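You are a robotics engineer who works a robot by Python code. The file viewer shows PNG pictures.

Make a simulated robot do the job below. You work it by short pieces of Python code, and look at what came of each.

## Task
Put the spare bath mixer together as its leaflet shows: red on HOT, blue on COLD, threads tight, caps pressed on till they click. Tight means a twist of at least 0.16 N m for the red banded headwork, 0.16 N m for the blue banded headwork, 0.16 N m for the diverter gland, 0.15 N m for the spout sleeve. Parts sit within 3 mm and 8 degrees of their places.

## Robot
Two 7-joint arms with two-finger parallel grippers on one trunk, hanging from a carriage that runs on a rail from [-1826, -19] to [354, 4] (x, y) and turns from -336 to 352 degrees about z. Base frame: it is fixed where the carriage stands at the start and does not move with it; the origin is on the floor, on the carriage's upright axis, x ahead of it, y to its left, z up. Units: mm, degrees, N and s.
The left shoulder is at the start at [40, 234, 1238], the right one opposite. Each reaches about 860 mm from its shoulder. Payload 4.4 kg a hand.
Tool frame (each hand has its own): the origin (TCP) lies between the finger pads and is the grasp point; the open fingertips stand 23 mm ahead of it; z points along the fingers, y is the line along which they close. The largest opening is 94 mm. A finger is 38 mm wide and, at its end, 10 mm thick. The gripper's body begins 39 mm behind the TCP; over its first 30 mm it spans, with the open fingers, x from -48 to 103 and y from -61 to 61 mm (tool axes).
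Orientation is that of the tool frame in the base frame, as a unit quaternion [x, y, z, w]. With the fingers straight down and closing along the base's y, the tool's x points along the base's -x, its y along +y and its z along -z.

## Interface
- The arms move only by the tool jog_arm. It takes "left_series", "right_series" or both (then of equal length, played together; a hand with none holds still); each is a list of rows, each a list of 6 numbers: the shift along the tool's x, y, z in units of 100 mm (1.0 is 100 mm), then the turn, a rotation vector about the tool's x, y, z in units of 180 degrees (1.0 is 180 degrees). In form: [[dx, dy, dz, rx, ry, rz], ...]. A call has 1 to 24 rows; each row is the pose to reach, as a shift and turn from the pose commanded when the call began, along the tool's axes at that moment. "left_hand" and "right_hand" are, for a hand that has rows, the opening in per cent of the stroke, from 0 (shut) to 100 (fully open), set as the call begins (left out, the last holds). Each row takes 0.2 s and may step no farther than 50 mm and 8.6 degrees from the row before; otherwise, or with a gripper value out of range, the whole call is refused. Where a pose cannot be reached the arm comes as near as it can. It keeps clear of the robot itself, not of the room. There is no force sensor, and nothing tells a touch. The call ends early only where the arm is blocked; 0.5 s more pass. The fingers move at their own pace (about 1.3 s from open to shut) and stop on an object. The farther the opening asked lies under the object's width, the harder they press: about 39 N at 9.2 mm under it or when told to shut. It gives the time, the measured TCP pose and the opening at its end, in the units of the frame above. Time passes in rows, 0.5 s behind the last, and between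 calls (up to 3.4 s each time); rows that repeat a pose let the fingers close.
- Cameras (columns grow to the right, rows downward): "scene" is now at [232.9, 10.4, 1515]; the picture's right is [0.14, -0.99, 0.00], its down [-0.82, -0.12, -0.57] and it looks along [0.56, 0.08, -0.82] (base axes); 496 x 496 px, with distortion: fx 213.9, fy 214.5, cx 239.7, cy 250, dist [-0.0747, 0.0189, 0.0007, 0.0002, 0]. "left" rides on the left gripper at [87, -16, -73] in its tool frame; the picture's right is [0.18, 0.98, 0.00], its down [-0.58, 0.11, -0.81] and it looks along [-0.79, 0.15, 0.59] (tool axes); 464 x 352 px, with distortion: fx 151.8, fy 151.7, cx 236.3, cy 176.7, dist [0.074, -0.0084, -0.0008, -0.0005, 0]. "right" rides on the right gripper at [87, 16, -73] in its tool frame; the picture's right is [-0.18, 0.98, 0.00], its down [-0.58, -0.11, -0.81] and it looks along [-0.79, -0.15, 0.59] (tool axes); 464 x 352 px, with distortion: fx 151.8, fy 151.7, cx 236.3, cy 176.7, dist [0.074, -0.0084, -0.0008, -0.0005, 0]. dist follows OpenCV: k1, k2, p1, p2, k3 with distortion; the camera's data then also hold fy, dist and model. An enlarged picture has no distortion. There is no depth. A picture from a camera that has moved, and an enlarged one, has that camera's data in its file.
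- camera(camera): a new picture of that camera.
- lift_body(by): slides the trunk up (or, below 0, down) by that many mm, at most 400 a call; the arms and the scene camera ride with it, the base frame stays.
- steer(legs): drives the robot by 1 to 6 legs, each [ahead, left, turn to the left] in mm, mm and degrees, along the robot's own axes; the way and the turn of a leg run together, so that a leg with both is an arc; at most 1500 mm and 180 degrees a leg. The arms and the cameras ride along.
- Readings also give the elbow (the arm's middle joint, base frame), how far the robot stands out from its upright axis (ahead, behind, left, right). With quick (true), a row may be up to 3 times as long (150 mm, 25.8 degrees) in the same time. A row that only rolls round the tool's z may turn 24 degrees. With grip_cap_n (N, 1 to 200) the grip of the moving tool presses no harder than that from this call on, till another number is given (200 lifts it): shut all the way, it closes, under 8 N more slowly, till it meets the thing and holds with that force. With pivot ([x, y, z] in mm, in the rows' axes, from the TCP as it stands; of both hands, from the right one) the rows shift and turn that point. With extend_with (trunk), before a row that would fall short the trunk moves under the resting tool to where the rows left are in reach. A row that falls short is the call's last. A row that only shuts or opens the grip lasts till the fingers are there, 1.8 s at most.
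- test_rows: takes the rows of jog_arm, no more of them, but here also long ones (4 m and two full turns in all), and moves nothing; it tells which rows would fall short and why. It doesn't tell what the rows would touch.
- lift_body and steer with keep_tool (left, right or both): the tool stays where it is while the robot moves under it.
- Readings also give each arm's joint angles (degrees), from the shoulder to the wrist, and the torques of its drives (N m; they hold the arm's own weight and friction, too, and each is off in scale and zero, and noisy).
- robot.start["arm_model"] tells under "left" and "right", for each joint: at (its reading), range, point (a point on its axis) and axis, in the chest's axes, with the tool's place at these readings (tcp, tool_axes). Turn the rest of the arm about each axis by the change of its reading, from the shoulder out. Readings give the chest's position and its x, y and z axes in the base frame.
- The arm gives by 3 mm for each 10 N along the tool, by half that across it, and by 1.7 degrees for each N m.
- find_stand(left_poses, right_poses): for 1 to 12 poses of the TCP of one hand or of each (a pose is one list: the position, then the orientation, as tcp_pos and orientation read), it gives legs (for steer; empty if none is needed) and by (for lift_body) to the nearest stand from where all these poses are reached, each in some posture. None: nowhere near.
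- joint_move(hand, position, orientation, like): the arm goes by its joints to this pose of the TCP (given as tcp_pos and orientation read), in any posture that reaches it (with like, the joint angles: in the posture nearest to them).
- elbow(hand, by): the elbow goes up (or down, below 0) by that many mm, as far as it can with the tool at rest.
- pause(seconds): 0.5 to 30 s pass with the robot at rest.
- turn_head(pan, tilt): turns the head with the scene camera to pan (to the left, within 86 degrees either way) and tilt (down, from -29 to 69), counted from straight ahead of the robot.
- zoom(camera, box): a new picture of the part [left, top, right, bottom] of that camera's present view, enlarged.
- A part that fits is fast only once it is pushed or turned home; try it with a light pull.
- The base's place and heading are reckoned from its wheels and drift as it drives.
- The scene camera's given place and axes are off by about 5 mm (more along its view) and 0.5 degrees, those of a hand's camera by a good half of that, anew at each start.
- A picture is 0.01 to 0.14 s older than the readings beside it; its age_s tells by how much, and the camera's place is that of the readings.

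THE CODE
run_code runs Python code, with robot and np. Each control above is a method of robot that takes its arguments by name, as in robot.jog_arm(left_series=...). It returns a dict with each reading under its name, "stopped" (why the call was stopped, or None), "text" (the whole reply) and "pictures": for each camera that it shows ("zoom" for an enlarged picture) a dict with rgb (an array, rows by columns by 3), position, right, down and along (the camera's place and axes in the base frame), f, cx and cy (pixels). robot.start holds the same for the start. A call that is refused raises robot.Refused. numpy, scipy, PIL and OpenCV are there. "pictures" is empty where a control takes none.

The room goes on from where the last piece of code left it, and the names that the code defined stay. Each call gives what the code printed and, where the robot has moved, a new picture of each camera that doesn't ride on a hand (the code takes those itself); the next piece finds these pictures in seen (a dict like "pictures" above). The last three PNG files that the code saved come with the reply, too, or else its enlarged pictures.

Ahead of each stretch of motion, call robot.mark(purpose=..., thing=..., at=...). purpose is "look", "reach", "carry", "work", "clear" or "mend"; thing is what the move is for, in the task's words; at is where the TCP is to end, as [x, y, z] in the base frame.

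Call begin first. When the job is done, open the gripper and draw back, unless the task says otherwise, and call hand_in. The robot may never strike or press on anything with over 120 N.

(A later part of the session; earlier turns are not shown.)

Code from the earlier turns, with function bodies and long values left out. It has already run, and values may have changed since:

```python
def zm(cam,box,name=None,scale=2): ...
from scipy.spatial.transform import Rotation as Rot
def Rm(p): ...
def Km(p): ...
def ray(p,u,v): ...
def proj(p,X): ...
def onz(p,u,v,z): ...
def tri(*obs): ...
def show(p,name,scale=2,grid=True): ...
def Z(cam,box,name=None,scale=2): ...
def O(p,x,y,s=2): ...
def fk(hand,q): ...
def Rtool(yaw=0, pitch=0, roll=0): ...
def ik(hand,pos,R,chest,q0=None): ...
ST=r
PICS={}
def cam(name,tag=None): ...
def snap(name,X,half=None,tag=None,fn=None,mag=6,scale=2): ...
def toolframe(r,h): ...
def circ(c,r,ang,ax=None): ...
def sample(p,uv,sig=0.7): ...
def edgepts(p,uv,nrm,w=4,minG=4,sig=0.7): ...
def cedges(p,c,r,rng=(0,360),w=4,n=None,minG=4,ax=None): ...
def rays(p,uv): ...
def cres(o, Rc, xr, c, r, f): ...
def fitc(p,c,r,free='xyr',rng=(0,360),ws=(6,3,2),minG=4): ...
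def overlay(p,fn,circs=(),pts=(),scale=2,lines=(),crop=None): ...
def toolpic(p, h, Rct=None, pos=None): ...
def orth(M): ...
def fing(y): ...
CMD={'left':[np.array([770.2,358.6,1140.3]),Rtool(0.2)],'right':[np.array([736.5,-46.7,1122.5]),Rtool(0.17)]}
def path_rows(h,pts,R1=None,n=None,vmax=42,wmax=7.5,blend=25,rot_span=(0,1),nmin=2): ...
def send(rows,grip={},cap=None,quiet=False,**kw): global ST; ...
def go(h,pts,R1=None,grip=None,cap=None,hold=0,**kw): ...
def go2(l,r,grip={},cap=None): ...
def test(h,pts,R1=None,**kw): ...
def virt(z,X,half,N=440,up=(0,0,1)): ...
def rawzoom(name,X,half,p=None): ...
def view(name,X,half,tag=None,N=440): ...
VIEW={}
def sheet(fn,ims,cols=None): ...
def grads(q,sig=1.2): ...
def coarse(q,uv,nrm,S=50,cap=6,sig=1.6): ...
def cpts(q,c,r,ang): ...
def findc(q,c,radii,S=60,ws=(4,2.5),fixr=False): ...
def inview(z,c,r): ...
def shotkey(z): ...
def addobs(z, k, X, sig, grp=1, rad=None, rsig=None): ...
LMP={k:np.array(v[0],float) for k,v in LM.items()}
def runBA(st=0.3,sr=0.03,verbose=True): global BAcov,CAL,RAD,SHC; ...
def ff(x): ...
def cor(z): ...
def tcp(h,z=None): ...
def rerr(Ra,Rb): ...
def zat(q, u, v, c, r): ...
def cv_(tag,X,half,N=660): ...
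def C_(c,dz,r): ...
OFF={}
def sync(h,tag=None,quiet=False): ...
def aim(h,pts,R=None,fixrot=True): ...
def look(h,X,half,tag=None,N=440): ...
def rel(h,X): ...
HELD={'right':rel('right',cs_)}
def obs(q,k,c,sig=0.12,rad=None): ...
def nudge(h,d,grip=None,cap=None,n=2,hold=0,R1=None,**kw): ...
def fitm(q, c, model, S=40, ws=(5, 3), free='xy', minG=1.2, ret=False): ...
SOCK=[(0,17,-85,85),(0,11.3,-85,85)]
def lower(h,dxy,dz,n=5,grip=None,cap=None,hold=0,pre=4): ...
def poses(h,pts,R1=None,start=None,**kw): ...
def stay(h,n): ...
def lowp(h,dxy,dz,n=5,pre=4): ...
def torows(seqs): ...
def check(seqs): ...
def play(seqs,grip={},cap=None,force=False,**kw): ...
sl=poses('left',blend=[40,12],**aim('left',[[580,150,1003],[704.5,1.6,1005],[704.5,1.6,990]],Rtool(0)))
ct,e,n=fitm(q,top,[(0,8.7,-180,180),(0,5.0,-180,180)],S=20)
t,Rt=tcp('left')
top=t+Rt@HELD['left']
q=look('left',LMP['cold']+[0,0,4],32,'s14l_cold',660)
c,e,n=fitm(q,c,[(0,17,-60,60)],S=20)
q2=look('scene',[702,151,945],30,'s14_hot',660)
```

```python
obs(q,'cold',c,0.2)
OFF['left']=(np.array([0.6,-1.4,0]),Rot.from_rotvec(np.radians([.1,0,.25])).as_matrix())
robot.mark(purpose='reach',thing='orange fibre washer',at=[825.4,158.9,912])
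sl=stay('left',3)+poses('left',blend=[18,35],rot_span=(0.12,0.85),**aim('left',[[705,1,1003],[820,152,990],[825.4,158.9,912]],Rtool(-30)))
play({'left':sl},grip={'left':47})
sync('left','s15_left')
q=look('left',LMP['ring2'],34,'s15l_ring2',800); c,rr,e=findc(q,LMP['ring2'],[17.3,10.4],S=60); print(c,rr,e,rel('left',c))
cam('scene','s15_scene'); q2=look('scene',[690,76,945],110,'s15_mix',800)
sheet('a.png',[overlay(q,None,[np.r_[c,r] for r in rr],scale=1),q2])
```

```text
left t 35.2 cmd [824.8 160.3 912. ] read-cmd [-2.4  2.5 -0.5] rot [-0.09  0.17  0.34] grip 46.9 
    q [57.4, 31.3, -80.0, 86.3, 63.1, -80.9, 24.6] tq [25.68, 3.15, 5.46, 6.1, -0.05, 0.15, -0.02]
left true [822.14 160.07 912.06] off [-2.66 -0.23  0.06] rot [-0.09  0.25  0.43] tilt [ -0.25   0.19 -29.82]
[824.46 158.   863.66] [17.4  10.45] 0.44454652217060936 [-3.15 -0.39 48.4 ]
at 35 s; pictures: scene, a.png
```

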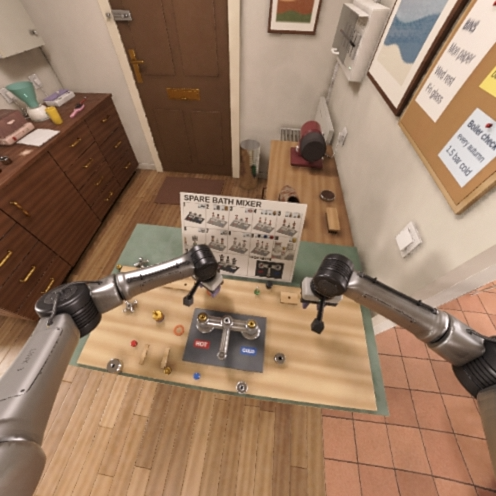

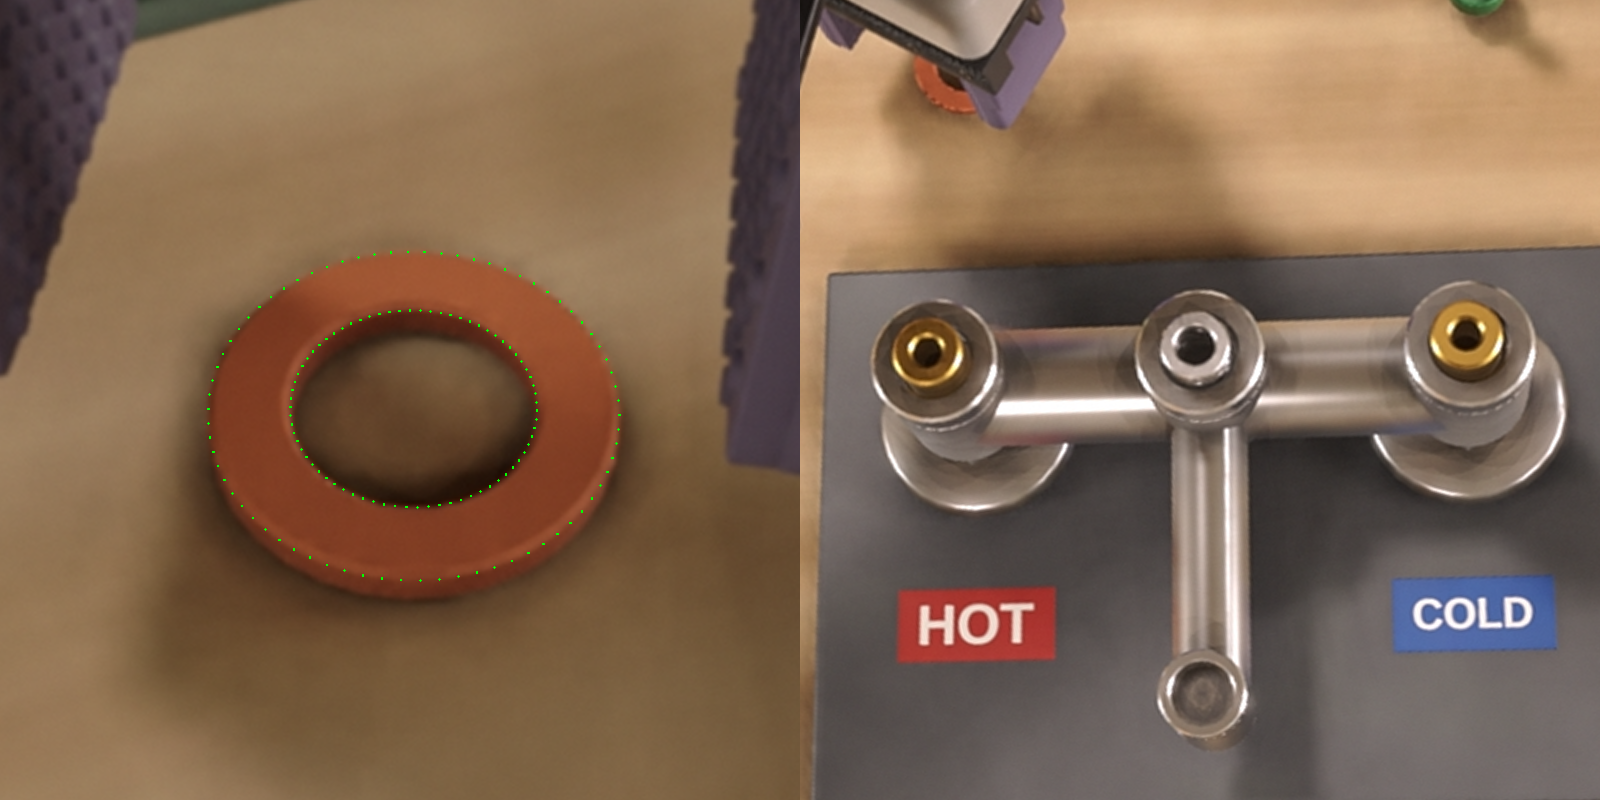

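```python
obs(q,'ring2',c,0.12,rad=('ring',rr.mean()))
t,Rt=tcp('left'); d=c-t
robot.mark(purpose='reach',thing='orange fibre washer',at=[825,158.5,883.4])
play({'left':lowp('left',d[:2],d[2]+19.5,5,pre=8)})
sync('left','s16_left')
q=look('left',c,34,'s16l_ring2',800); c,rr,e=findc(q,c,[17.4,10.45],S=40); print(c,rr,e,rel('left',c))
sheet('a.png',[overlay(q,None,[np.r_[c,r] for r in rr],scale=1)])
```

```text
left t 36.5 cmd [827.1 158.2 883.1] read-cmd [-0.3  3.4 -0.4] rot [0.02 0.14 0.34] grip 46.9 
    q [55.6, 29.3, -80.4, 81.7, 61.7, -78.1, 22.7] tq [25.19, 2.55, 4.86, 5.24, -0.11, 0.33, -0.05]
left true [827.58 158.59 883.72] off [0.46 0.36 0.62] rot [-0.11  0.15  0.46] tilt [ -0.25   0.09 -29.79]
[825.83 158.35 863.66] [17.4 10.5] 0.5249236923766327 [ 1.39 -0.99 20.06]
at 37 s; pictures: scene, a.png
```

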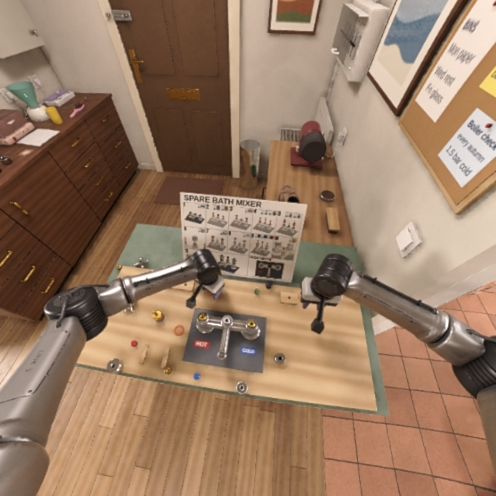

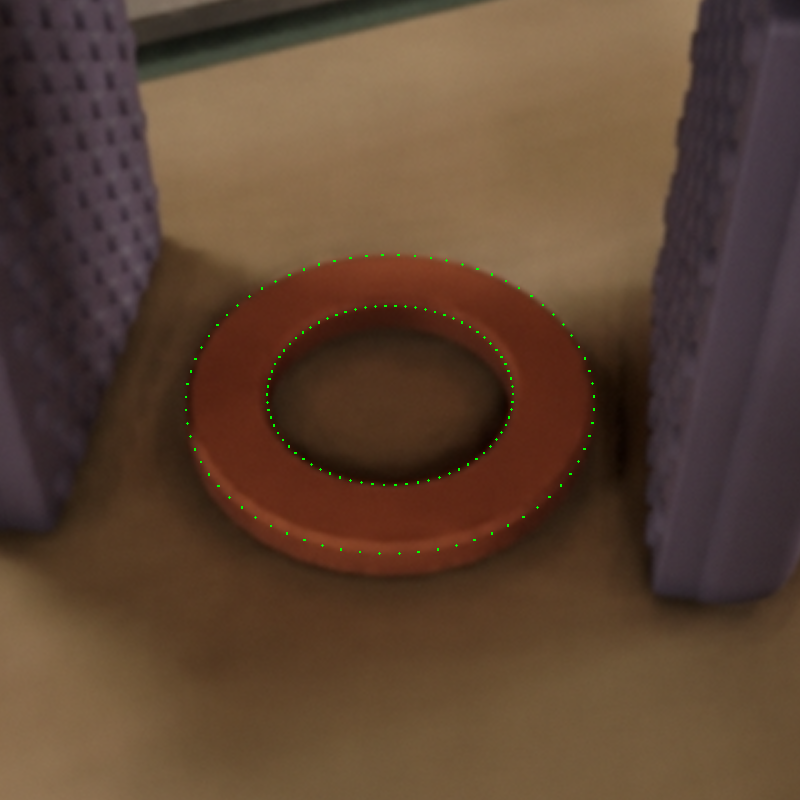

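```python
obs(q,'ring2',c,0.12,rad=('ring',rr.mean()))
def close(h,d=(0,0,0),cap=14,to=0): return play({h:poses(h,[CMD[h][0]+np.array(d,float)+[0,0,1e-6]],n=1)*(1 if np.allclose(d,0) else 4)},grip={h:to},cap=cap)
close('left')
sync('left','s17_left')
q=look('left',c,34,'s17l_ring2',800); RING=[(0,17.4,-50,50),(0,17.4,130,230),(0,10.45,-180,180)]
c,e,n=fitm(q,c,RING,S=30); print(c,e,n,rel('left',c)); HELD['left']=rel('left',c); print(fitm(q,c,RING,S=0,free='xyz'))
sheet('a.png',[overlay(q,None,[C_(c,0,17.4),C_(c,0,10.45)],scale=1)])
```

```text
left t 38.2 cmd [827.1 158.2 883.1] read-cmd [-0.3  3.7 -0.5] rot [ 0.1  -0.   -0.02] grip 33.9 
    q [55.6, 29.4, -80.5, 81.8, 61.5, -78.1, 22.5] tq [26.19, 2.21, 4.99, 5.62, 0.06, 0.1, -0.04]
left true [826.99 158.94 883.36] off [-0.14  0.71  0.26] rot [0.05 0.06 0.08] tilt [ -0.06   0.04 -30.17]
[825.96 159.77 863.66] 0.51 265 [ 1.3   0.22 19.7 ]
(array([826.11, 159.71, 863.48]), 0.46, 266)
at 38 s; pictures: scene, a.png
```

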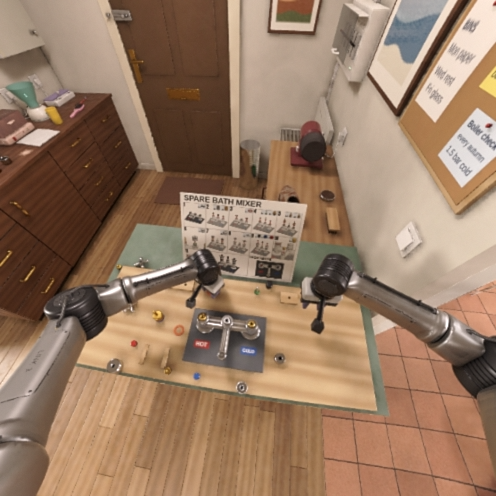

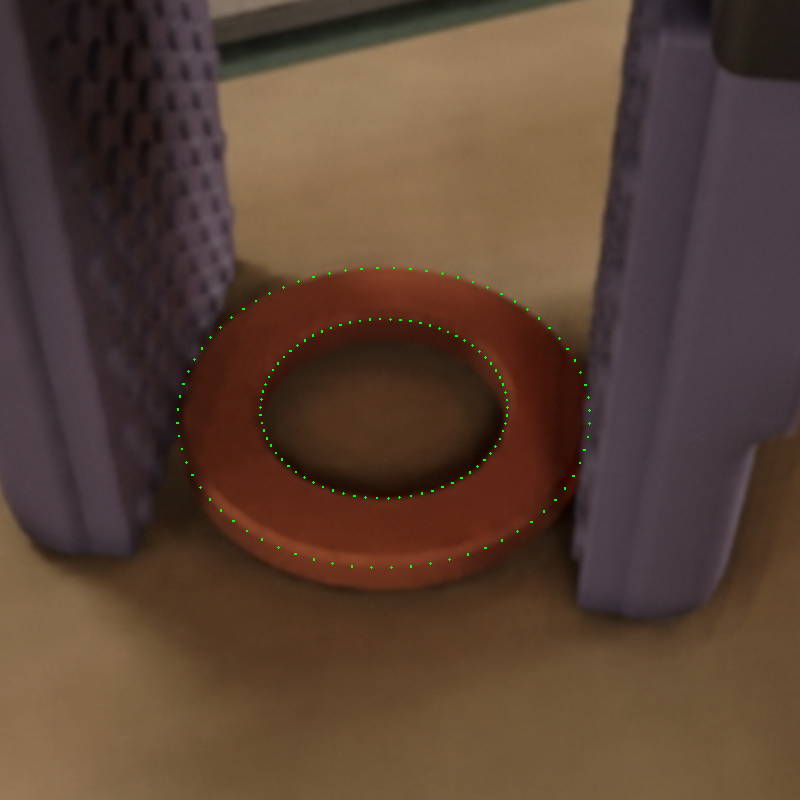

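```python
OFF['left']=(np.array([0.6,-1.2,0]),OFF['left'][1])
def tcp_for(h,X,R): return np.array(X)-R@HELD[h]
robot.mark(purpose='carry',thing='orange fibre washer to the COLD socket',at=[706,1,995])
R=Rtool(-30); g=tcp_for('left',[705,1.4,975.5],R)
play({'left':poses('left',blend=[45,10],**aim('left',[[825,158,1000],g+[0,0,9],g],R))})
sync('left','s18_left'); t,Rt=tcp('left'); top=t+Rt@HELD['left']
q=look('left',LMP['cold']+[0,0,18],34,'s18l_cold',800)
c,e,n=fitm(q,LMP['cold'],[(0,17,-85,85)]); print('cold',c,e,n)
cs,e,n=fitm(q,c+[0,0,8],[(0,8.7,-80,80),(-1,9.7,-80,80)],S=20); print('seat',cs,e,n)
ct,e,n=fitm(q,top,RING,S=20); print('ring',top,ct,e,'need',c[:2]-ct[:2],cs[:2]-ct[:2])
sheet('a.png',[overlay(q,None,[C_(ct,0,17.4),C_(ct,0,10.45),C_(c,0,17),C_(cs,0,8.7)],scale=1)])
```

```text
left t 40.6 cmd [705.4   1.8 995.2] read-cmd [-0.4  0.8 -0.8] rot [ 0.05  0.06 -0.19] grip 33.6 
    q [59.2, 17.6, -80.9, 106.4, 61.6, -96.9, 54.3] tq [23.69, -1.73, 5.27, 6.52, 0.06, 0.23, -0.12]
left true [704.1   -0.37 994.54] off [-1.32 -2.13 -0.66] rot [0.08 0.17 0.03] tilt [ -0.     0.11 -30.04]
cold [703.69  -0.35 941.94] 0.46 85
seat [703.82   0.73 949.94] 0.73 153
ring [703.04   0.48 974.84] [702.99   0.54 974.84] 0.82 need [ 0.7  -0.89] [0.83 0.19]
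at 41 s; pictures: scene, a.png
```

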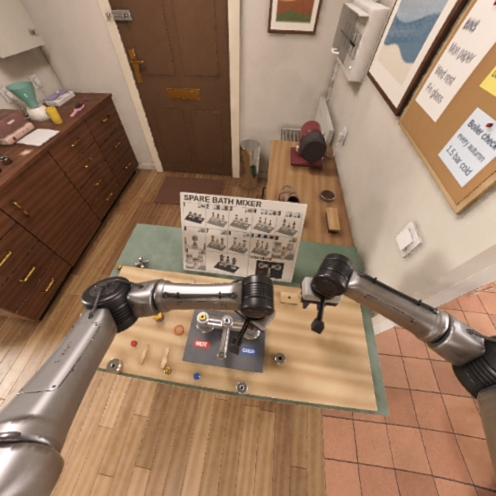

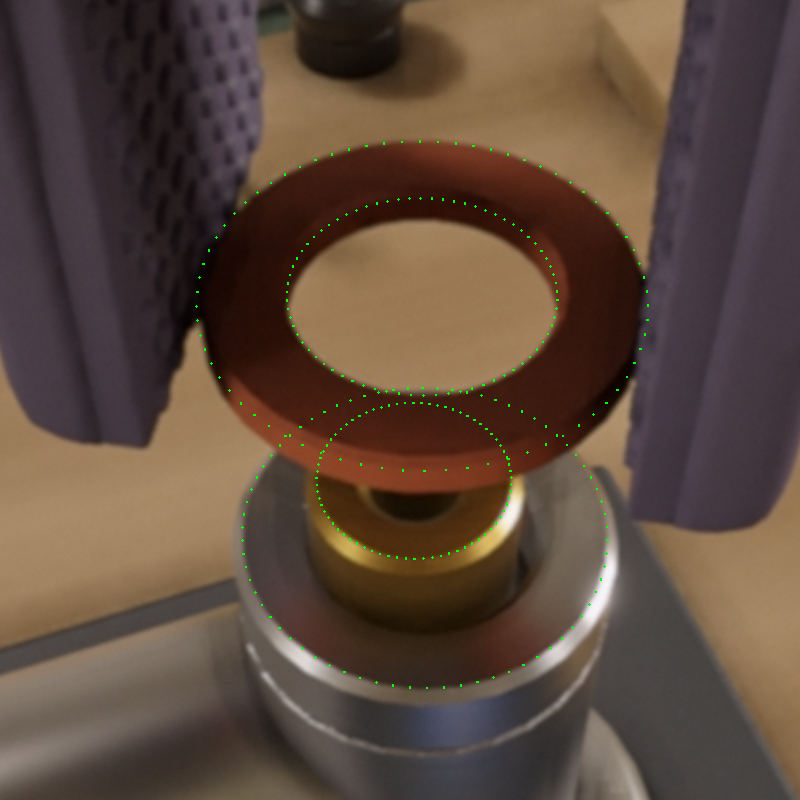

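```python
obs(q,'cold',c,0.15)
robot.mark(purpose='carry',thing='orange fibre washer onto the COLD socket',at=[706,1,965])
play({'left':lowp('left',[0.8,-0.2],-29.8,7,pre=8)})
sync('left','s19_left'); t,Rt=tcp('left'); top=t+Rt@HELD['left']; print(top)
q=look('left',LMP['cold']+[0,0,4],34,'s19l_cold',800)
sheet('a.png',[overlay(q,None,[C_(top,0,17.4),C_(top,0,10.45)],scale=1)])
```

```text
left t 42.3 cmd [706.2   1.6 965.4] read-cmd [0.6 2.2 1. ] rot [-0.06  0.09 -0.19] grip 33.6 
    q [57.6, 17.8, -83.2, 103.8, 59.4, -93.4, 52.8] tq [23.45, 0.09, 4.89, 5.43, -0.09, -0.11, -0.05]
left true [706.45  -0.03 964.73] off [ 0.23 -1.59 -0.67] rot [-0.05  0.22 -0.1 ] tilt [ -0.14   0.14 -30.18]
[705.38   0.78 945.03]
at 42 s; pictures: scene, a.png
```

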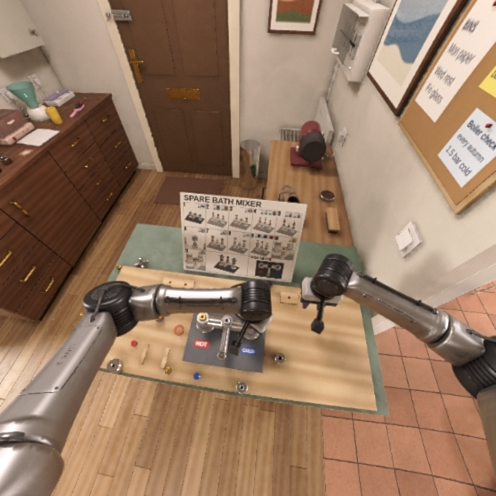

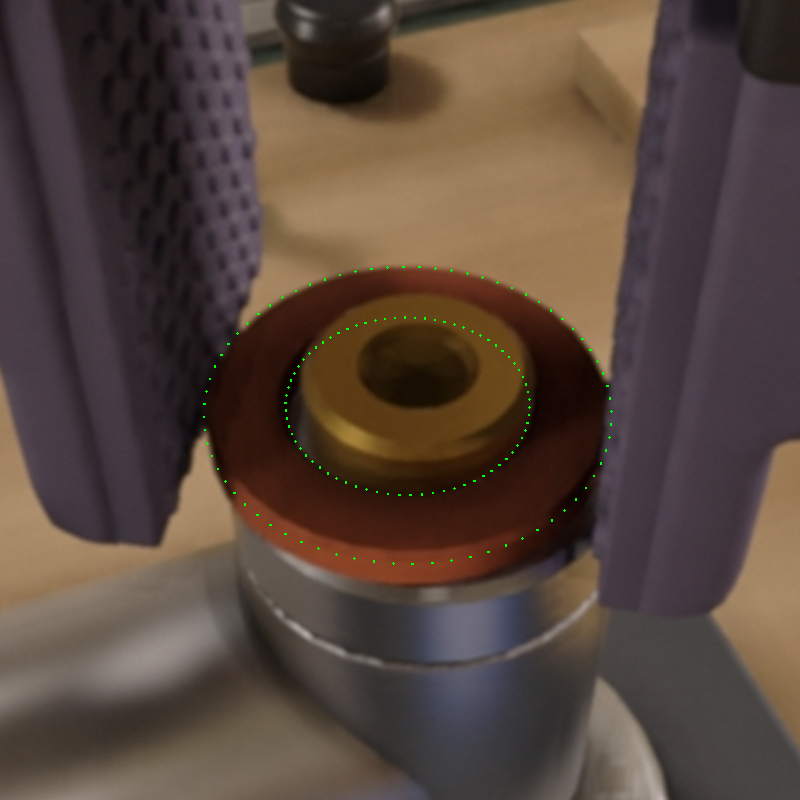

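```python
OFF['left']=(np.array([0.2,-1.4,0]),Rot.from_rotvec(np.radians([.05,0.05,.15])).as_matrix())
robot.mark(purpose='reach',thing='second orange fibre washer',at=[672.2,236.5,912])
s0=poses('left',[CMD['left'][0]+[-0.5,-0.9,0]],n=1)*3
sl=s0+poses('left',start=s0[-1],blend=[18,35],rot_span=(0.12,0.85),**aim('left',[[705,0,1003],[674,232,998],[672.2,236.5,912]],Rtool(0)))
play({'left':sl},grip={'left':46})
sync('left','s20_left')
q=look('left',LMP['ring1'],34,'s20l_ring1',800); c,rr,e=findc(q,LMP['ring1'],[17.4,10.45],S=60); print(c,rr,e,rel('left',c))
cam('scene','s20_scene'); q2=look('scene',[705,1,945],30,'s20_cold',800)
sheet('a.png',[overlay(q,None,[np.r_[c,r] for r in rr],scale=1),q2])
```

```text
left t 45.9 cmd [672.  237.9 912. ] read-cmd [-0.7  1.2 -1.1] rot [0.05 0.05 0.15] grip 45.9 
    q [44.1, 52.5, -76.8, 117.4, 54.8, -81.4, 64.2] tq [17.2, 7.14, 4.64, 6.78, -0.05, 0.22, -0.09]
left true [673.4  237.5  911.42] off [ 1.4  -0.4  -0.58] rot [0.06 0.11 0.23] tilt [0.01 0.06 0.08]
[672.84 235.35 863.67] [17.4 10.5] 0.4612385837876349 [ 0.5  -2.16 47.76]
at 46 s; pictures: scene, a.png
```

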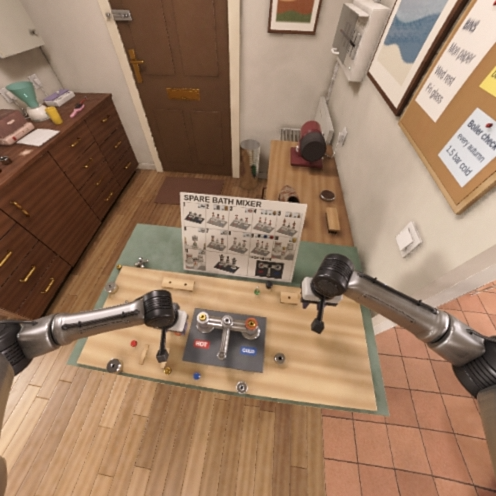

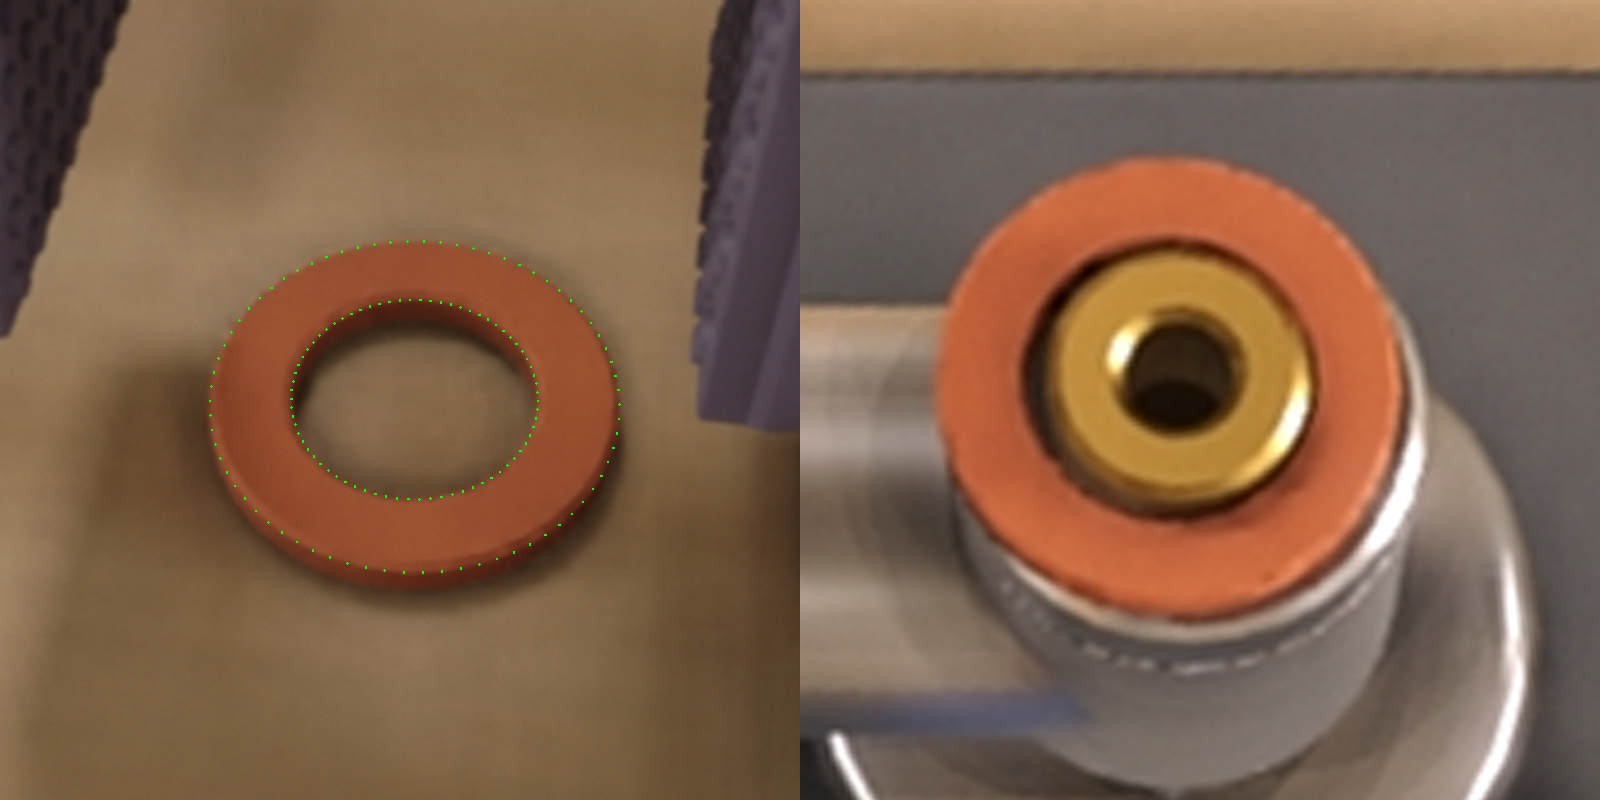

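```python
obs(q,'ring1',c,0.12,rad=('ring',rr.mean()))
t,Rt=tcp('left'); d=c-t
robot.mark(purpose='reach',thing='second orange fibre washer',at=[672.2,236,883.4])
play({'left':lowp('left',d[:2],d[2]+19.5,5,pre=8)})
sync('left','s21_left')
q=look('left',c,34,'s21l_ring1',660); c,rr,e=findc(q,c,[17.4,10.45],S=40); v=rel('left',c); print(c,rr,e,v); im0=overlay(q,None,[np.r_[c,r] for r in rr],scale=1)
assert e<0.7 and abs(v[0])<4 and abs(v[1])<3 and 19<v[2]<21
obs(q,'ring1',c,0.12,rad=('ring',rr.mean()))
close('left')
sync('left','s22_left')
q=look('left',c,34,'s22l_ring1',660)
c,e,n=fitm(q,c,RING,S=30); print(c,e,n,rel('left',c)); HELD['left']=rel('left',c); print(fitm(q,c,RING,S=0,free='xyz'))
sheet('a.png',[im0,overlay(q,None,[C_(c,0,17.4),C_(c,0,10.45)],scale=1)])
```

```text
left t 47.1 cmd [671.4 235.7 883.7] read-cmd [-1.7  2.6 -0.5] rot [ 0.05 -0.06  0.15] grip 45.9 
    q [42.9, 51.0, -78.9, 114.2, 52.5, -78.4, 64.0] tq [17.5, 7.66, 4.44, 7.18, 0.03, 0.09, -0.05]
left true [672.4  235.18 883.11] off [ 0.96 -0.57 -0.63] rot [0.03 0.05 0.12] tilt [-0.02  0.   -0.03]
[672.36 236.02 863.67] [17.29 10.4 ] 0.28352191901201407 [ 0.05  0.85 19.45]
left t 48.7 cmd [671.4 235.7 883.7] read-cmd [-1.7  2.7 -0.5] rot [ 0.05 -0.06  0.15] grip 34.0 
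    q [42.9, 51.0, -78.9, 114.2, 52.5, -78.4, 64.0] tq [17.77, 7.65, 4.53, 6.93, 0.03, 0.09, -0.06]
left true [672.32 235.37 883.03] off [ 0.87 -0.38 -0.71] rot [0.03 0.04 0.11] tilt [-0.02 -0.01 -0.04]
[672.4  235.49 863.67] 0.44 271 [-0.08  0.13 19.36]
(array([672.67, 235.53, 863.39]), 0.32, 268)
at 49 s; pictures: scene, a.png
```

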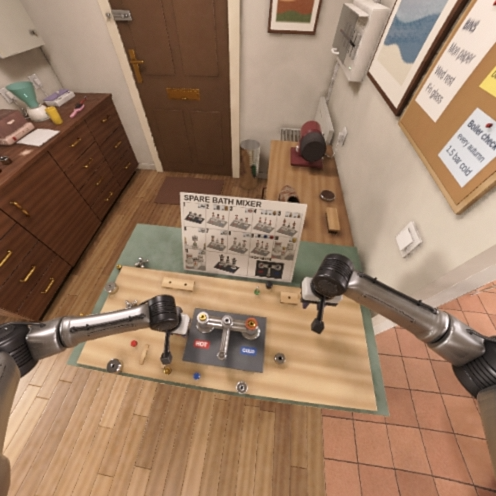

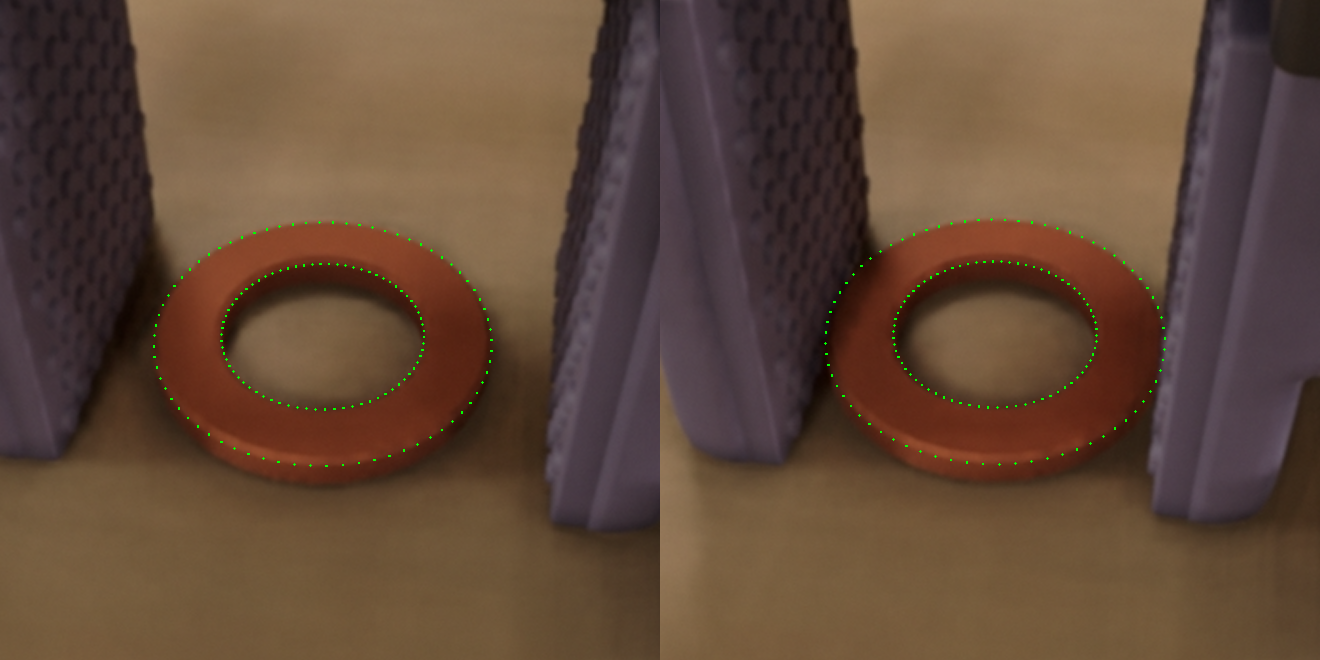

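```python
runBA(0.7,0.05,verbose=True)
cam('scene','s22_scene')
ims=[]
for t in ('s2r_pl','s2l_pl','s1r_pl','s2_far'):
    q=cv_(t,[845,-5,888],36,440); VIEW[t]=q; ims.append(q)
for t in ('s1_a','s0_a','s0l_a','s0r_a'):
    q=cv_(t,[549,231,875],22,440); VIEW[t]=q; ims.append(q)
sheet('a.png',ims,4)
```

```text
cost 60.2 obs 116 rms 0.5 G [-0.51  0.02  0.02] shot rms [0.34 0.41 0.31 0.01 0.01 0.01]
scene [-2.   -1.66  1.35  0.1  -0.36  0.04] +- [1.64 1.63 1.68 0.1  0.12 0.08]
left [3.08 0.04 0.27 0.18 0.24 0.22] +- [0.97 1.47 1.33 0.09 0.11 0.08]
right [-3.2  -1.33 -1.81  0.01 -0.29  0.05] +- [1.03 1.49 1.31 0.13 0.12 0.09]
  cold [704.83   2.27 941.72] +- [0.86 0.97 1.73]
  h1 [721.32 431.65 879.56] +- [1.16 1.17 1.85]
  hot [703.41 152.3  941.73] +- [0.9  0.99 1.73]
  mid [704.29  76.92 941.72] +- [0.91 0.99 1.73]
  ring1 [671.66 238.02 863.39] +- [0.94 1.03 1.75]
  ring2 [825.43 160.34 863.39] +- [0.97 1.07 1.75]
  seatA [636.2  299.78 877.67] +- [1.01 1.05 1.75]
  seatA2 [654.68 324.59 877.67] +- [1.18 1.12 1.75]
  seatB [534.22 191.85 877.67] +- [0.93 0.99 1.75]
  sleeve [631.51 -96.38 881.73] +- [0.99 1.01 1.98]
  spring [ 610.46 -325.27  879.44] +- [1.05 1.09 1.97]
{'ring': np.float64(13.977526162881322), 'seat': np.float64(6.939915814120504), 'sock': np.float64(14.143816123823159)}
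at 49 s; pictures: a.png
```

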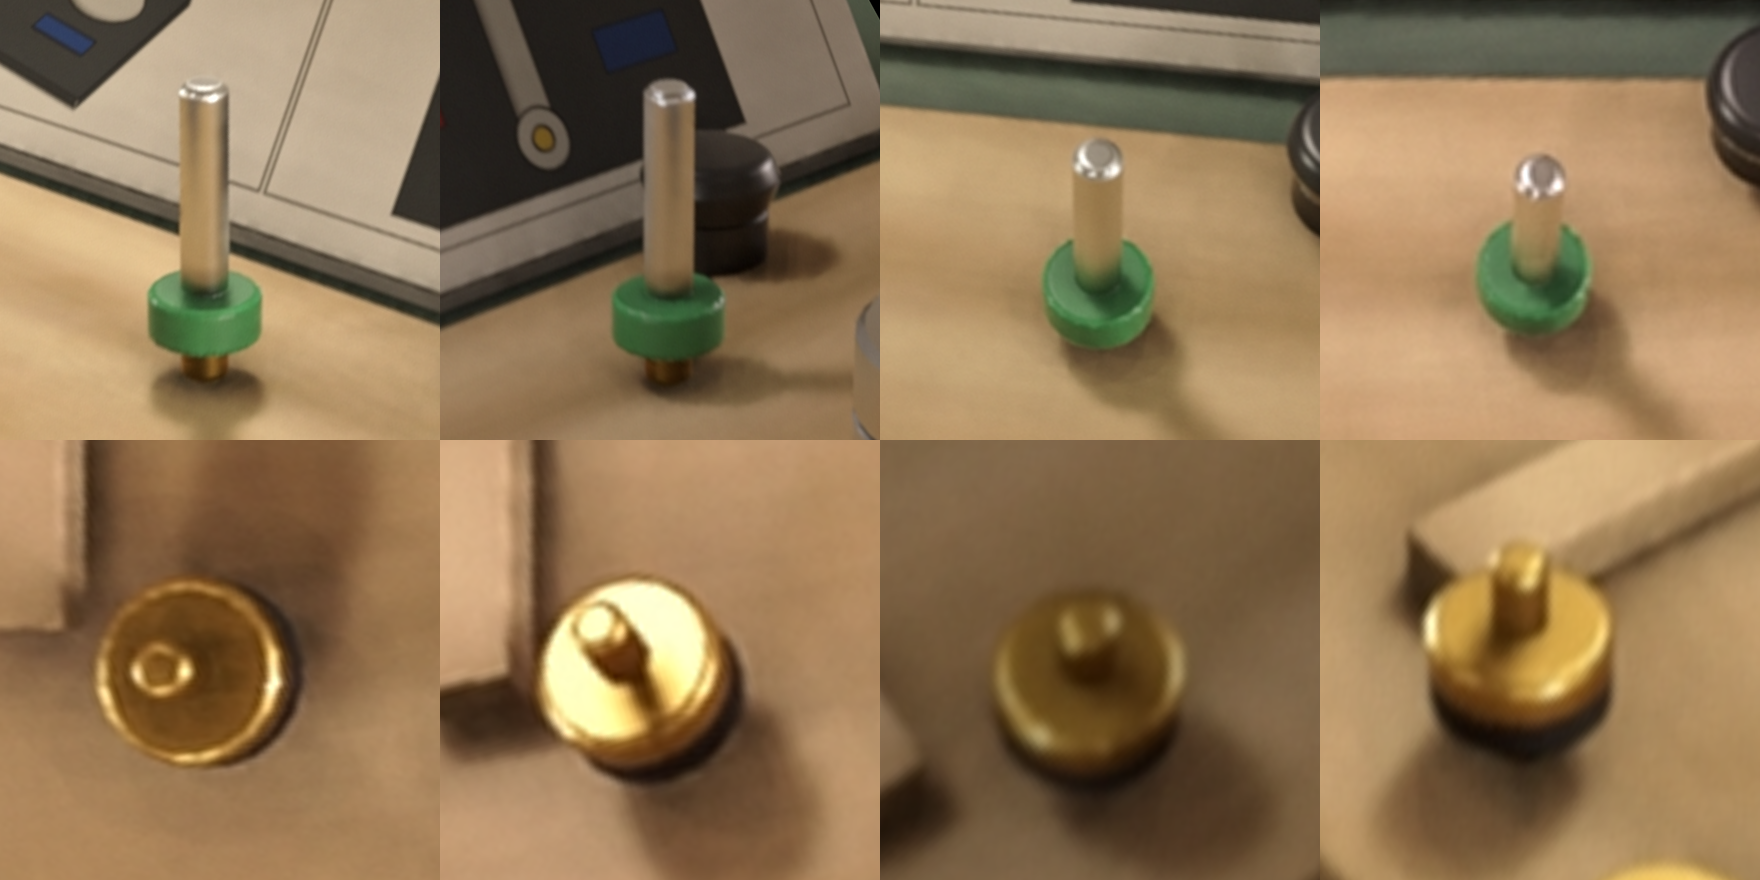

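```python
V=VIEW
PL,e=tri((V['s2r_pl'],203,83),(V['s2l_pl'],229,86),(V['s1r_pl'],218,153),(V['s2_far'],220,172)); print('plunger tip',PL,e)
print('green top',tri((V['s2r_pl'],205,291),(V['s2l_pl'],228,294),(V['s1r_pl'],218,277),(V['s2_far'],214,267)))
J1,e=tri((V['s1_a'],161,229),(V['s0_a'],158,186),(V['s0l_a'],209,176),(V['s0r_a'],200,115)); print('jumper tip',J1,e)
print('jumper disc',tri((V['s1_a'],189,231),(V['s0_a'],188,222),(V['s0l_a'],209,222),(V['s0r_a'],199,183)))
sync('left',quiet=True); sync('right',quiet=False)
q=virt(cor(PICS['s22l_ring1']),LMP['ring1'],34,660); c,e,n=fitm(q,LMP['ring1'],RING,S=40); HELD['left']=rel('left',c); print(HELD,OFF['left'])
OFF['left']=(OFF['left'][0]+[-0.5,-0.8,0.3],OFF['left'][1])
robot.mark(purpose='carry',thing='orange fibre washer to the HOT socket (right hand reaches for the plunger)',at=[703.4,152,995])
R=Rtool(0); g=tcp_for('left',[703.4,152.2,975.3],R)
sl=poses('left',blend=[35,10],**aim('left',[[671.7,238,1003],g+[0,0,9],g],R))
sr=poses('right',blend=30,n=len(sl),**aim('right',[[PL[0]-3,PL[1]-8,985],[PL[0],PL[1],950]],R))
play({'left':sl,'right':sr},grip={'right':26})
sync('left','s23_left'); sync('right','s23_right'); t,Rt=tcp('left'); top=t+Rt@HELD['left']
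q=look('left',LMP['hot']+[0,0,18],34,'s23l_hot',800)
c,e,n=fitm(q,LMP['hot'],[(0,17,-85,85)]); print('hot',c,e,n)
cs,e,n=fitm(q,c+[0,0,8],[(0,8.7,-80,80),(-1,9.7,-80,80)],S=20); print('seat',cs,e,n)
ct,e,n=fitm(q,top,RING,S=20); print('ring',top,ct,e,'need',c[:2]-ct[:2],cs[:2]-ct[:2])
qp=look('right',PL-[0,0,22],34,'s23r_pl',800)
sheet('a.png',[overlay(q,None,[C_(ct,0,17.4),C_(ct,0,10.45),C_(c,0,17),C_(cs,0,8.7)],scale=1),overlay(qp,None,[C_(PL,0,2.5),C_(PL,-1.5,4),C_(PL,-36,9)],scale=1)])
```

```text
plunger tip [841.96  -4.54 912.18] [0.36, 0.27, 0.81, 0.39]
green top (array([841.94,  -4.61, 875.77]), [0.3, 0.44, 0.7, 0.15])
jumper tip [547.7  233.13 887.9 ] [0.03, 0.4, 0.14, 0.53]
jumper disc (array([547.74, 233.13, 878.71]), [0.07, 0.3, 0.11, 0.38])
right true [ 776.61 -167.11 1003.98] off [-2.61 -1.54  0.13] rot [-0.02 -0.18  0.06] tilt [-0.01  0.01  0.38]
{'right': array([-0.9 ,  0.  , 16.81]), 'left': array([-0.94,  0.32, 19.99])} (array([-0.45,  1.58, -0.36]), array([[ 1., -0.,  0.],
       [ 0.,  1., -0.],
       [-0.,  0.,  1.]]))
left t 50.7 cmd [703.4 151.1 995.3] read-cmd [-0.9  4.3 -0.9] rot [0.03 0.04 0.11] grip 34.0 
    q [54.3, 40.5, -74.9, 118.4, 62.3, -94.3, 73.0] tq [20.8, 4.11, 5.53, 6.42, 0.0, 0.25, -0.12]
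right t 50.7 cmd [844.6  -3.  949.9] read-cmd [-2.1  0.  -0.1] rot [-0.25 -0.07 -0.17] grip 25.6 
    q [63.4, 11.4, -82.0, 74.0, 64.3, -85.3, 62.2] tq [24.65, -0.72, 8.52, 1.79, 0.28, 0.19, 0.12]
left true [702.23 155.71 993.71] off [-1.18  4.61 -1.64] rot [0.07 0.15 0.13] tilt [0.04 0.11 0.02]
right true [842.35  -3.61 950.38] off [-2.22 -0.61  0.51] rot [-0.19 -0.14 -0.23] tilt [-0.17  0.04 -0.29]
hot [702.87 153.19 941.73] 0.63 84
seat [703.02 153.44 949.73] 0.78 156
ring [703.13 156.04 973.73] [703.18 156.08 973.73] 0.8 need [-0.31 -2.89] [-0.16 -2.64]
at 51 s; pictures: scene, a.png
```

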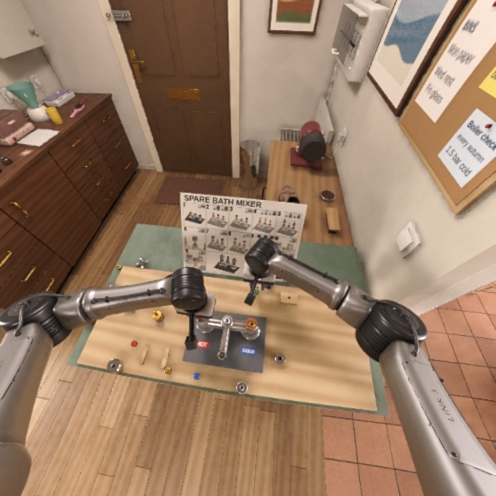

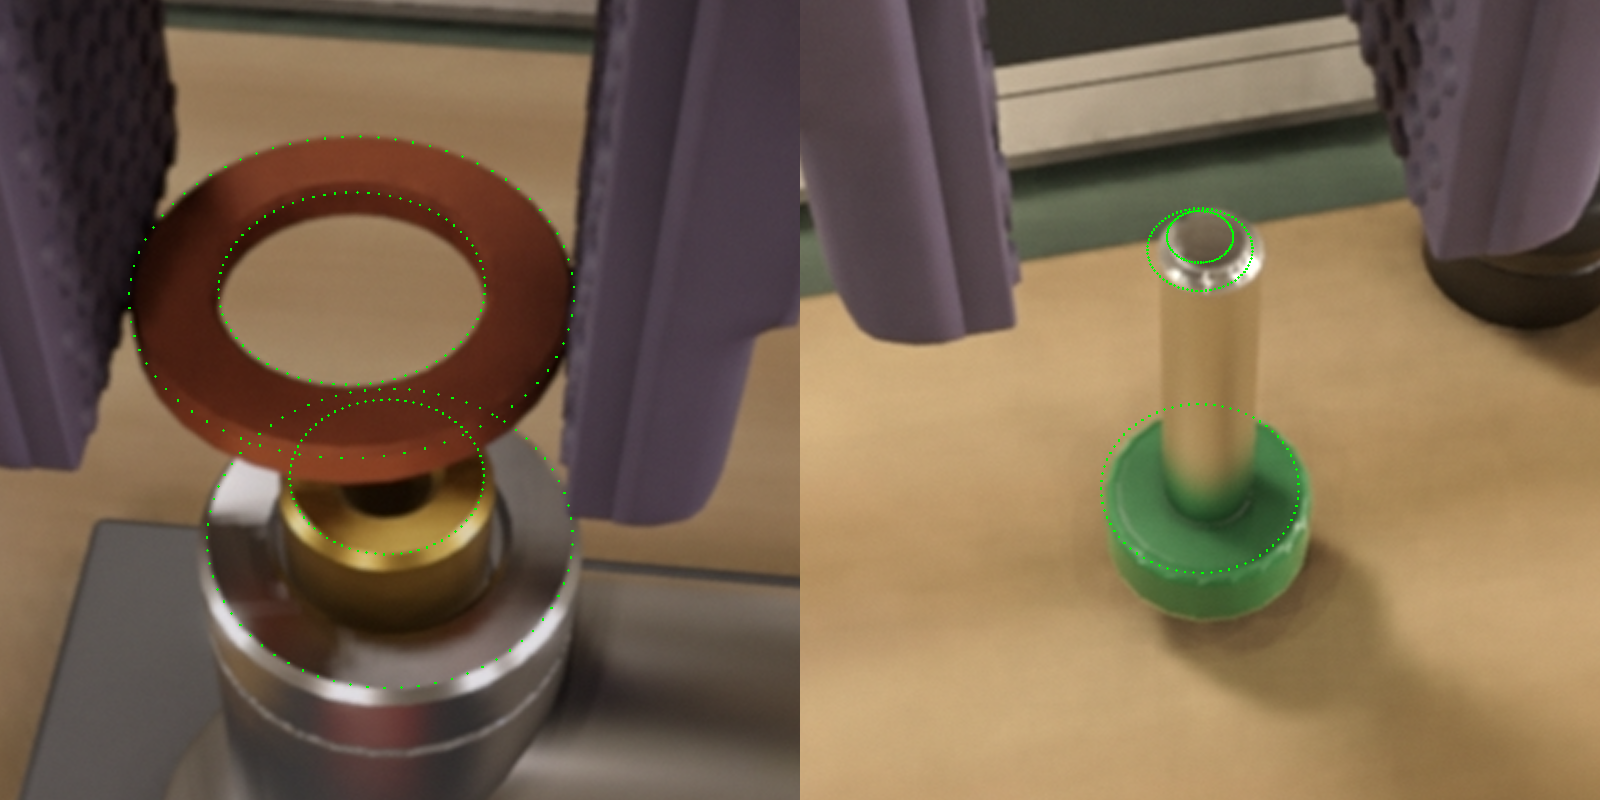

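```python
obs(q,'hot',c,0.15)
PLM=[(0,2.5,-180,180),(-1.5,4,-90,90),(-36.9,9,-120,120),(-43.2,9,-80,80)]
cp,e,n=fitm(qp,PL,PLM,S=20); print(cp,e,n,fitm(qp,cp,PLM,S=0,free='xyz'))
t,Rt=tcp('right'); d=cp-t; print(d)
robot.mark(purpose='carry',thing='orange fibre washer onto the HOT socket (right hand to the plunger)',at=[703.4,152,965])
play({'left':lowp('left',[-0.25,-2.8],-29.2,7,pre=8),'right':lowp('right',d[:2],d[2]+3,7,pre=8)})
sync('left','s24_left'); sync('right','s24_right'); t,Rt=tcp('left'); top=t+Rt@HELD['left']; print(top)
q=look('left',LMP['hot']+[0,0,4],34,'s24l_hot',800)
qp=look('right',PL-[0,0,22],34,'s24r_pl',800); cp,e,n=fitm(qp,cp,PLM,S=30); print(cp,e,n,rel('right',cp))
sheet('a.png',[overlay(q,None,[C_(top,0,17.4),C_(top,0,10.45)],scale=1),overlay(qp,None,[C_(cp,m[0],m[1]) for m in PLM],scale=1)])
```

```text
[841.33  -5.19 912.18] 1.11 359 (array([840.73,  -5.04, 913.04]), 0.79, 369)
[ -1.02  -1.58 -38.21]
left t 52.9 cmd [703.2 148.3 966.1] read-cmd [0.7 1.4 0.3] rot [ 0.14 -0.19 -0.01] grip 33.4 
    q [52.2, 39.2, -76.4, 115.9, 59.0, -92.2, 72.4] tq [21.34, 3.18, 4.8, 5.78, 0.12, -0.02, -0.19]
right t 52.9 cmd [843.6  -4.6 914.7] read-cmd [0.2 0.8 0.7] rot [-0.25 -0.07 -0.17] grip 25.6 
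    q [60.8, 10.4, -82.8, 70.4, 62.3, -82.1, 60.5] tq [24.6, 0.28, 7.67, 2.48, 0.15, 0.17, 0.16]
left true [702.52 149.87 966.87] off [-0.64  1.57  0.72] rot [ 0.12 -0.14  0.06] tilt [ 0.09 -0.18 -0.05]
right true [842.82  -4.76 913.94] off [-0.73 -0.19 -0.72] rot [-0.19 -0.11 -0.2 ] tilt [-0.17  0.07 -0.26]
[703.52 150.22 946.89]
[840.52  -4.98 912.18] 0.8 306 [ 2.3  -0.23  1.77]
at 53 s; pictures: scene, a.png
```

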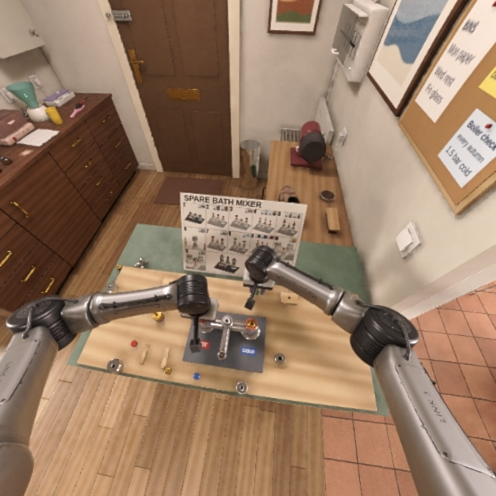

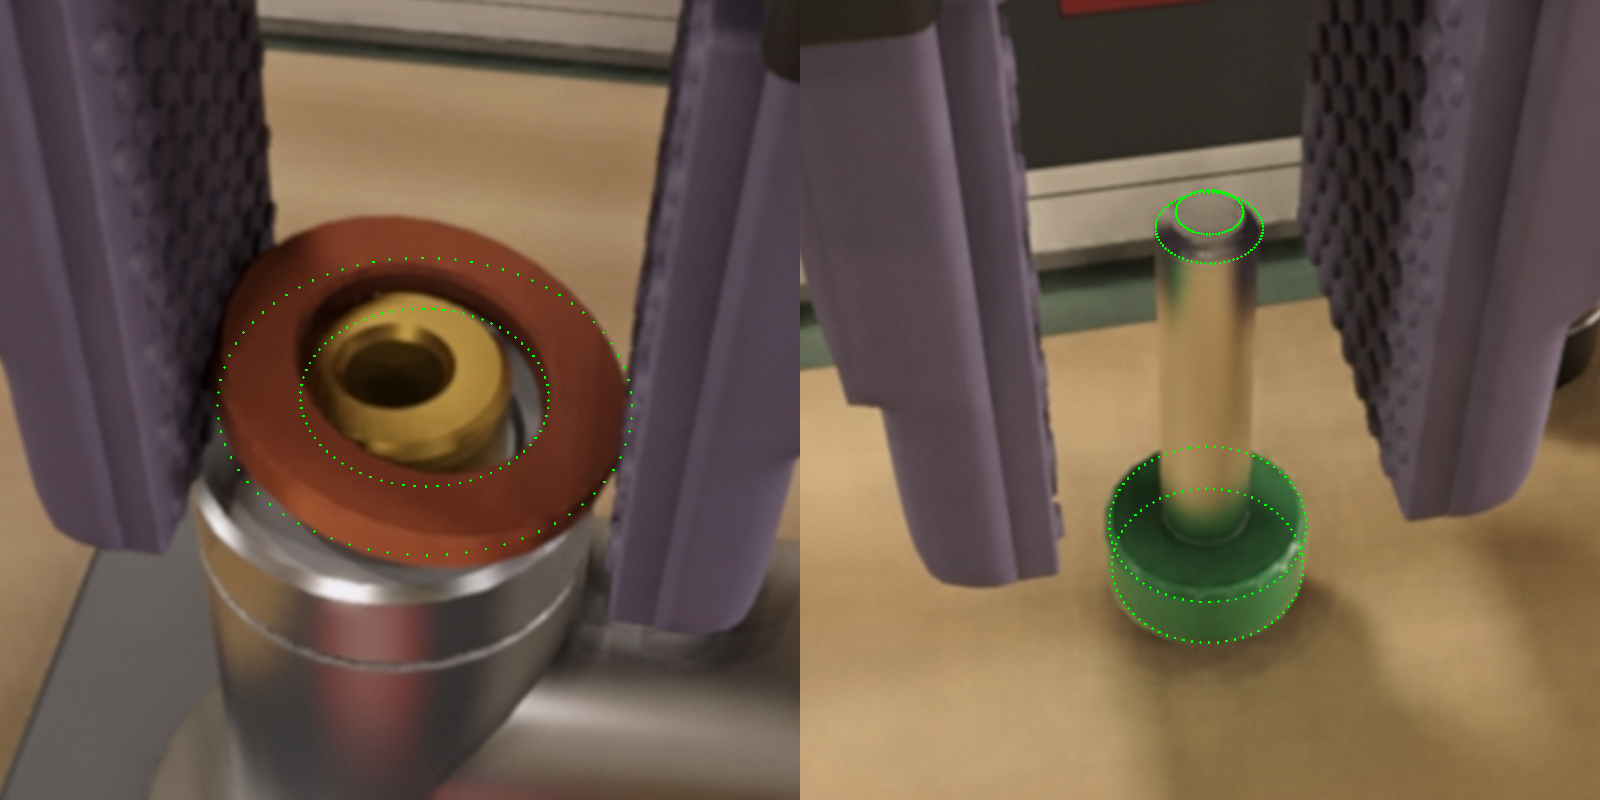

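```python
sync('left'); q=look('left',LMP['hot']+[0,0,4],34,N=800)
c,e,n=fitm(q,LMP['hot'],[(0,17,-70,30),(-1,18,-70,30),(-9.5,18,-70,70)],S=40); t,Rt=tcp('left'); top=t+Rt@HELD['left']; print(c,e,top)
im0=overlay(q,None,[C_(c,0,17),C_(c,-9.5,18),C_(c,8,8.7)],scale=1)
sync('right'); qp=look('right',PL-[0,0,22],34,N=800); cp,e,n=fitm(qp,cp,PLM,S=30); print(cp,e,n,rel('right',cp))
sheet('a.png',[im0])
```

```text
left true [702.52 149.87 966.87] off [-0.64  1.57  0.72] rot [ 0.12 -0.14  0.06] tilt [ 0.09 -0.18 -0.05]
[703.6  152.9  941.73] 0.88 [703.52 150.22 946.89]
right true [842.82  -4.76 913.94] off [-0.73 -0.19 -0.72] rot [-0.19 -0.11 -0.2 ] tilt [-0.17  0.07 -0.26]
[840.53  -4.99 912.18] 0.81 300 [ 2.29 -0.23  1.77]
at 53 s; pictures: a.png
```

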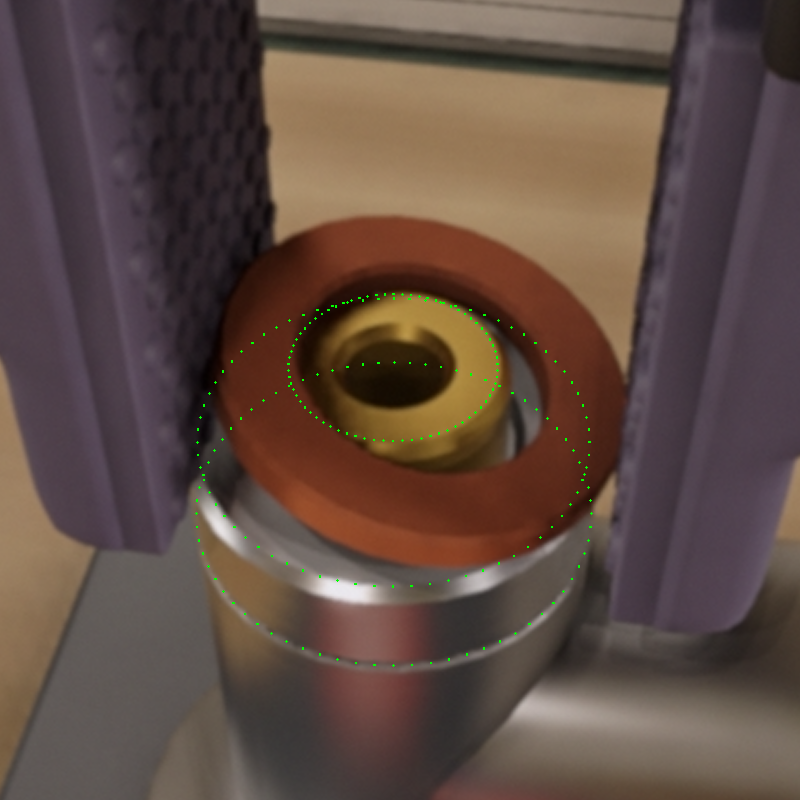

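```python
robot.mark(purpose='mend',thing='orange fibre washer on the HOT socket (right hand grips the plunger)',at=[703.4,152.8,966])
play({'left':poses('left',[CMD['left'][0]+[0.1,3.0,-0.4]],n=3),'right':poses('right',[CMD['right'][0]+[-1.5,-0.2,0]],n=1)*4},grip={'right':0},cap=14)
```

```text
left t 54.2 cmd [703.3 151.3 965.7] read-cmd [ 0.2  2.3 -0.8] rot [ 0.03 -0.19 -0.01] grip 33.4 
    q [52.0, 39.7, -76.3, 115.9, 59.0, -91.8, 71.9] tq [21.4, 3.69, 4.95, 6.31, 0.05, 0.09, -0.08]
right t 54.2 cmd [842.1  -4.8 914.7] read-cmd [-1.   1.7  1.4] rot [-0.25 -0.07 -0.17] grip 10.6 
    q [60.7, 10.6, -82.8, 70.7, 62.2, -82.1, 60.7] tq [23.99, -0.58, 7.95, 2.54, 0.24, 0.13, 0.14]
at 54 s; pictures: scene
```

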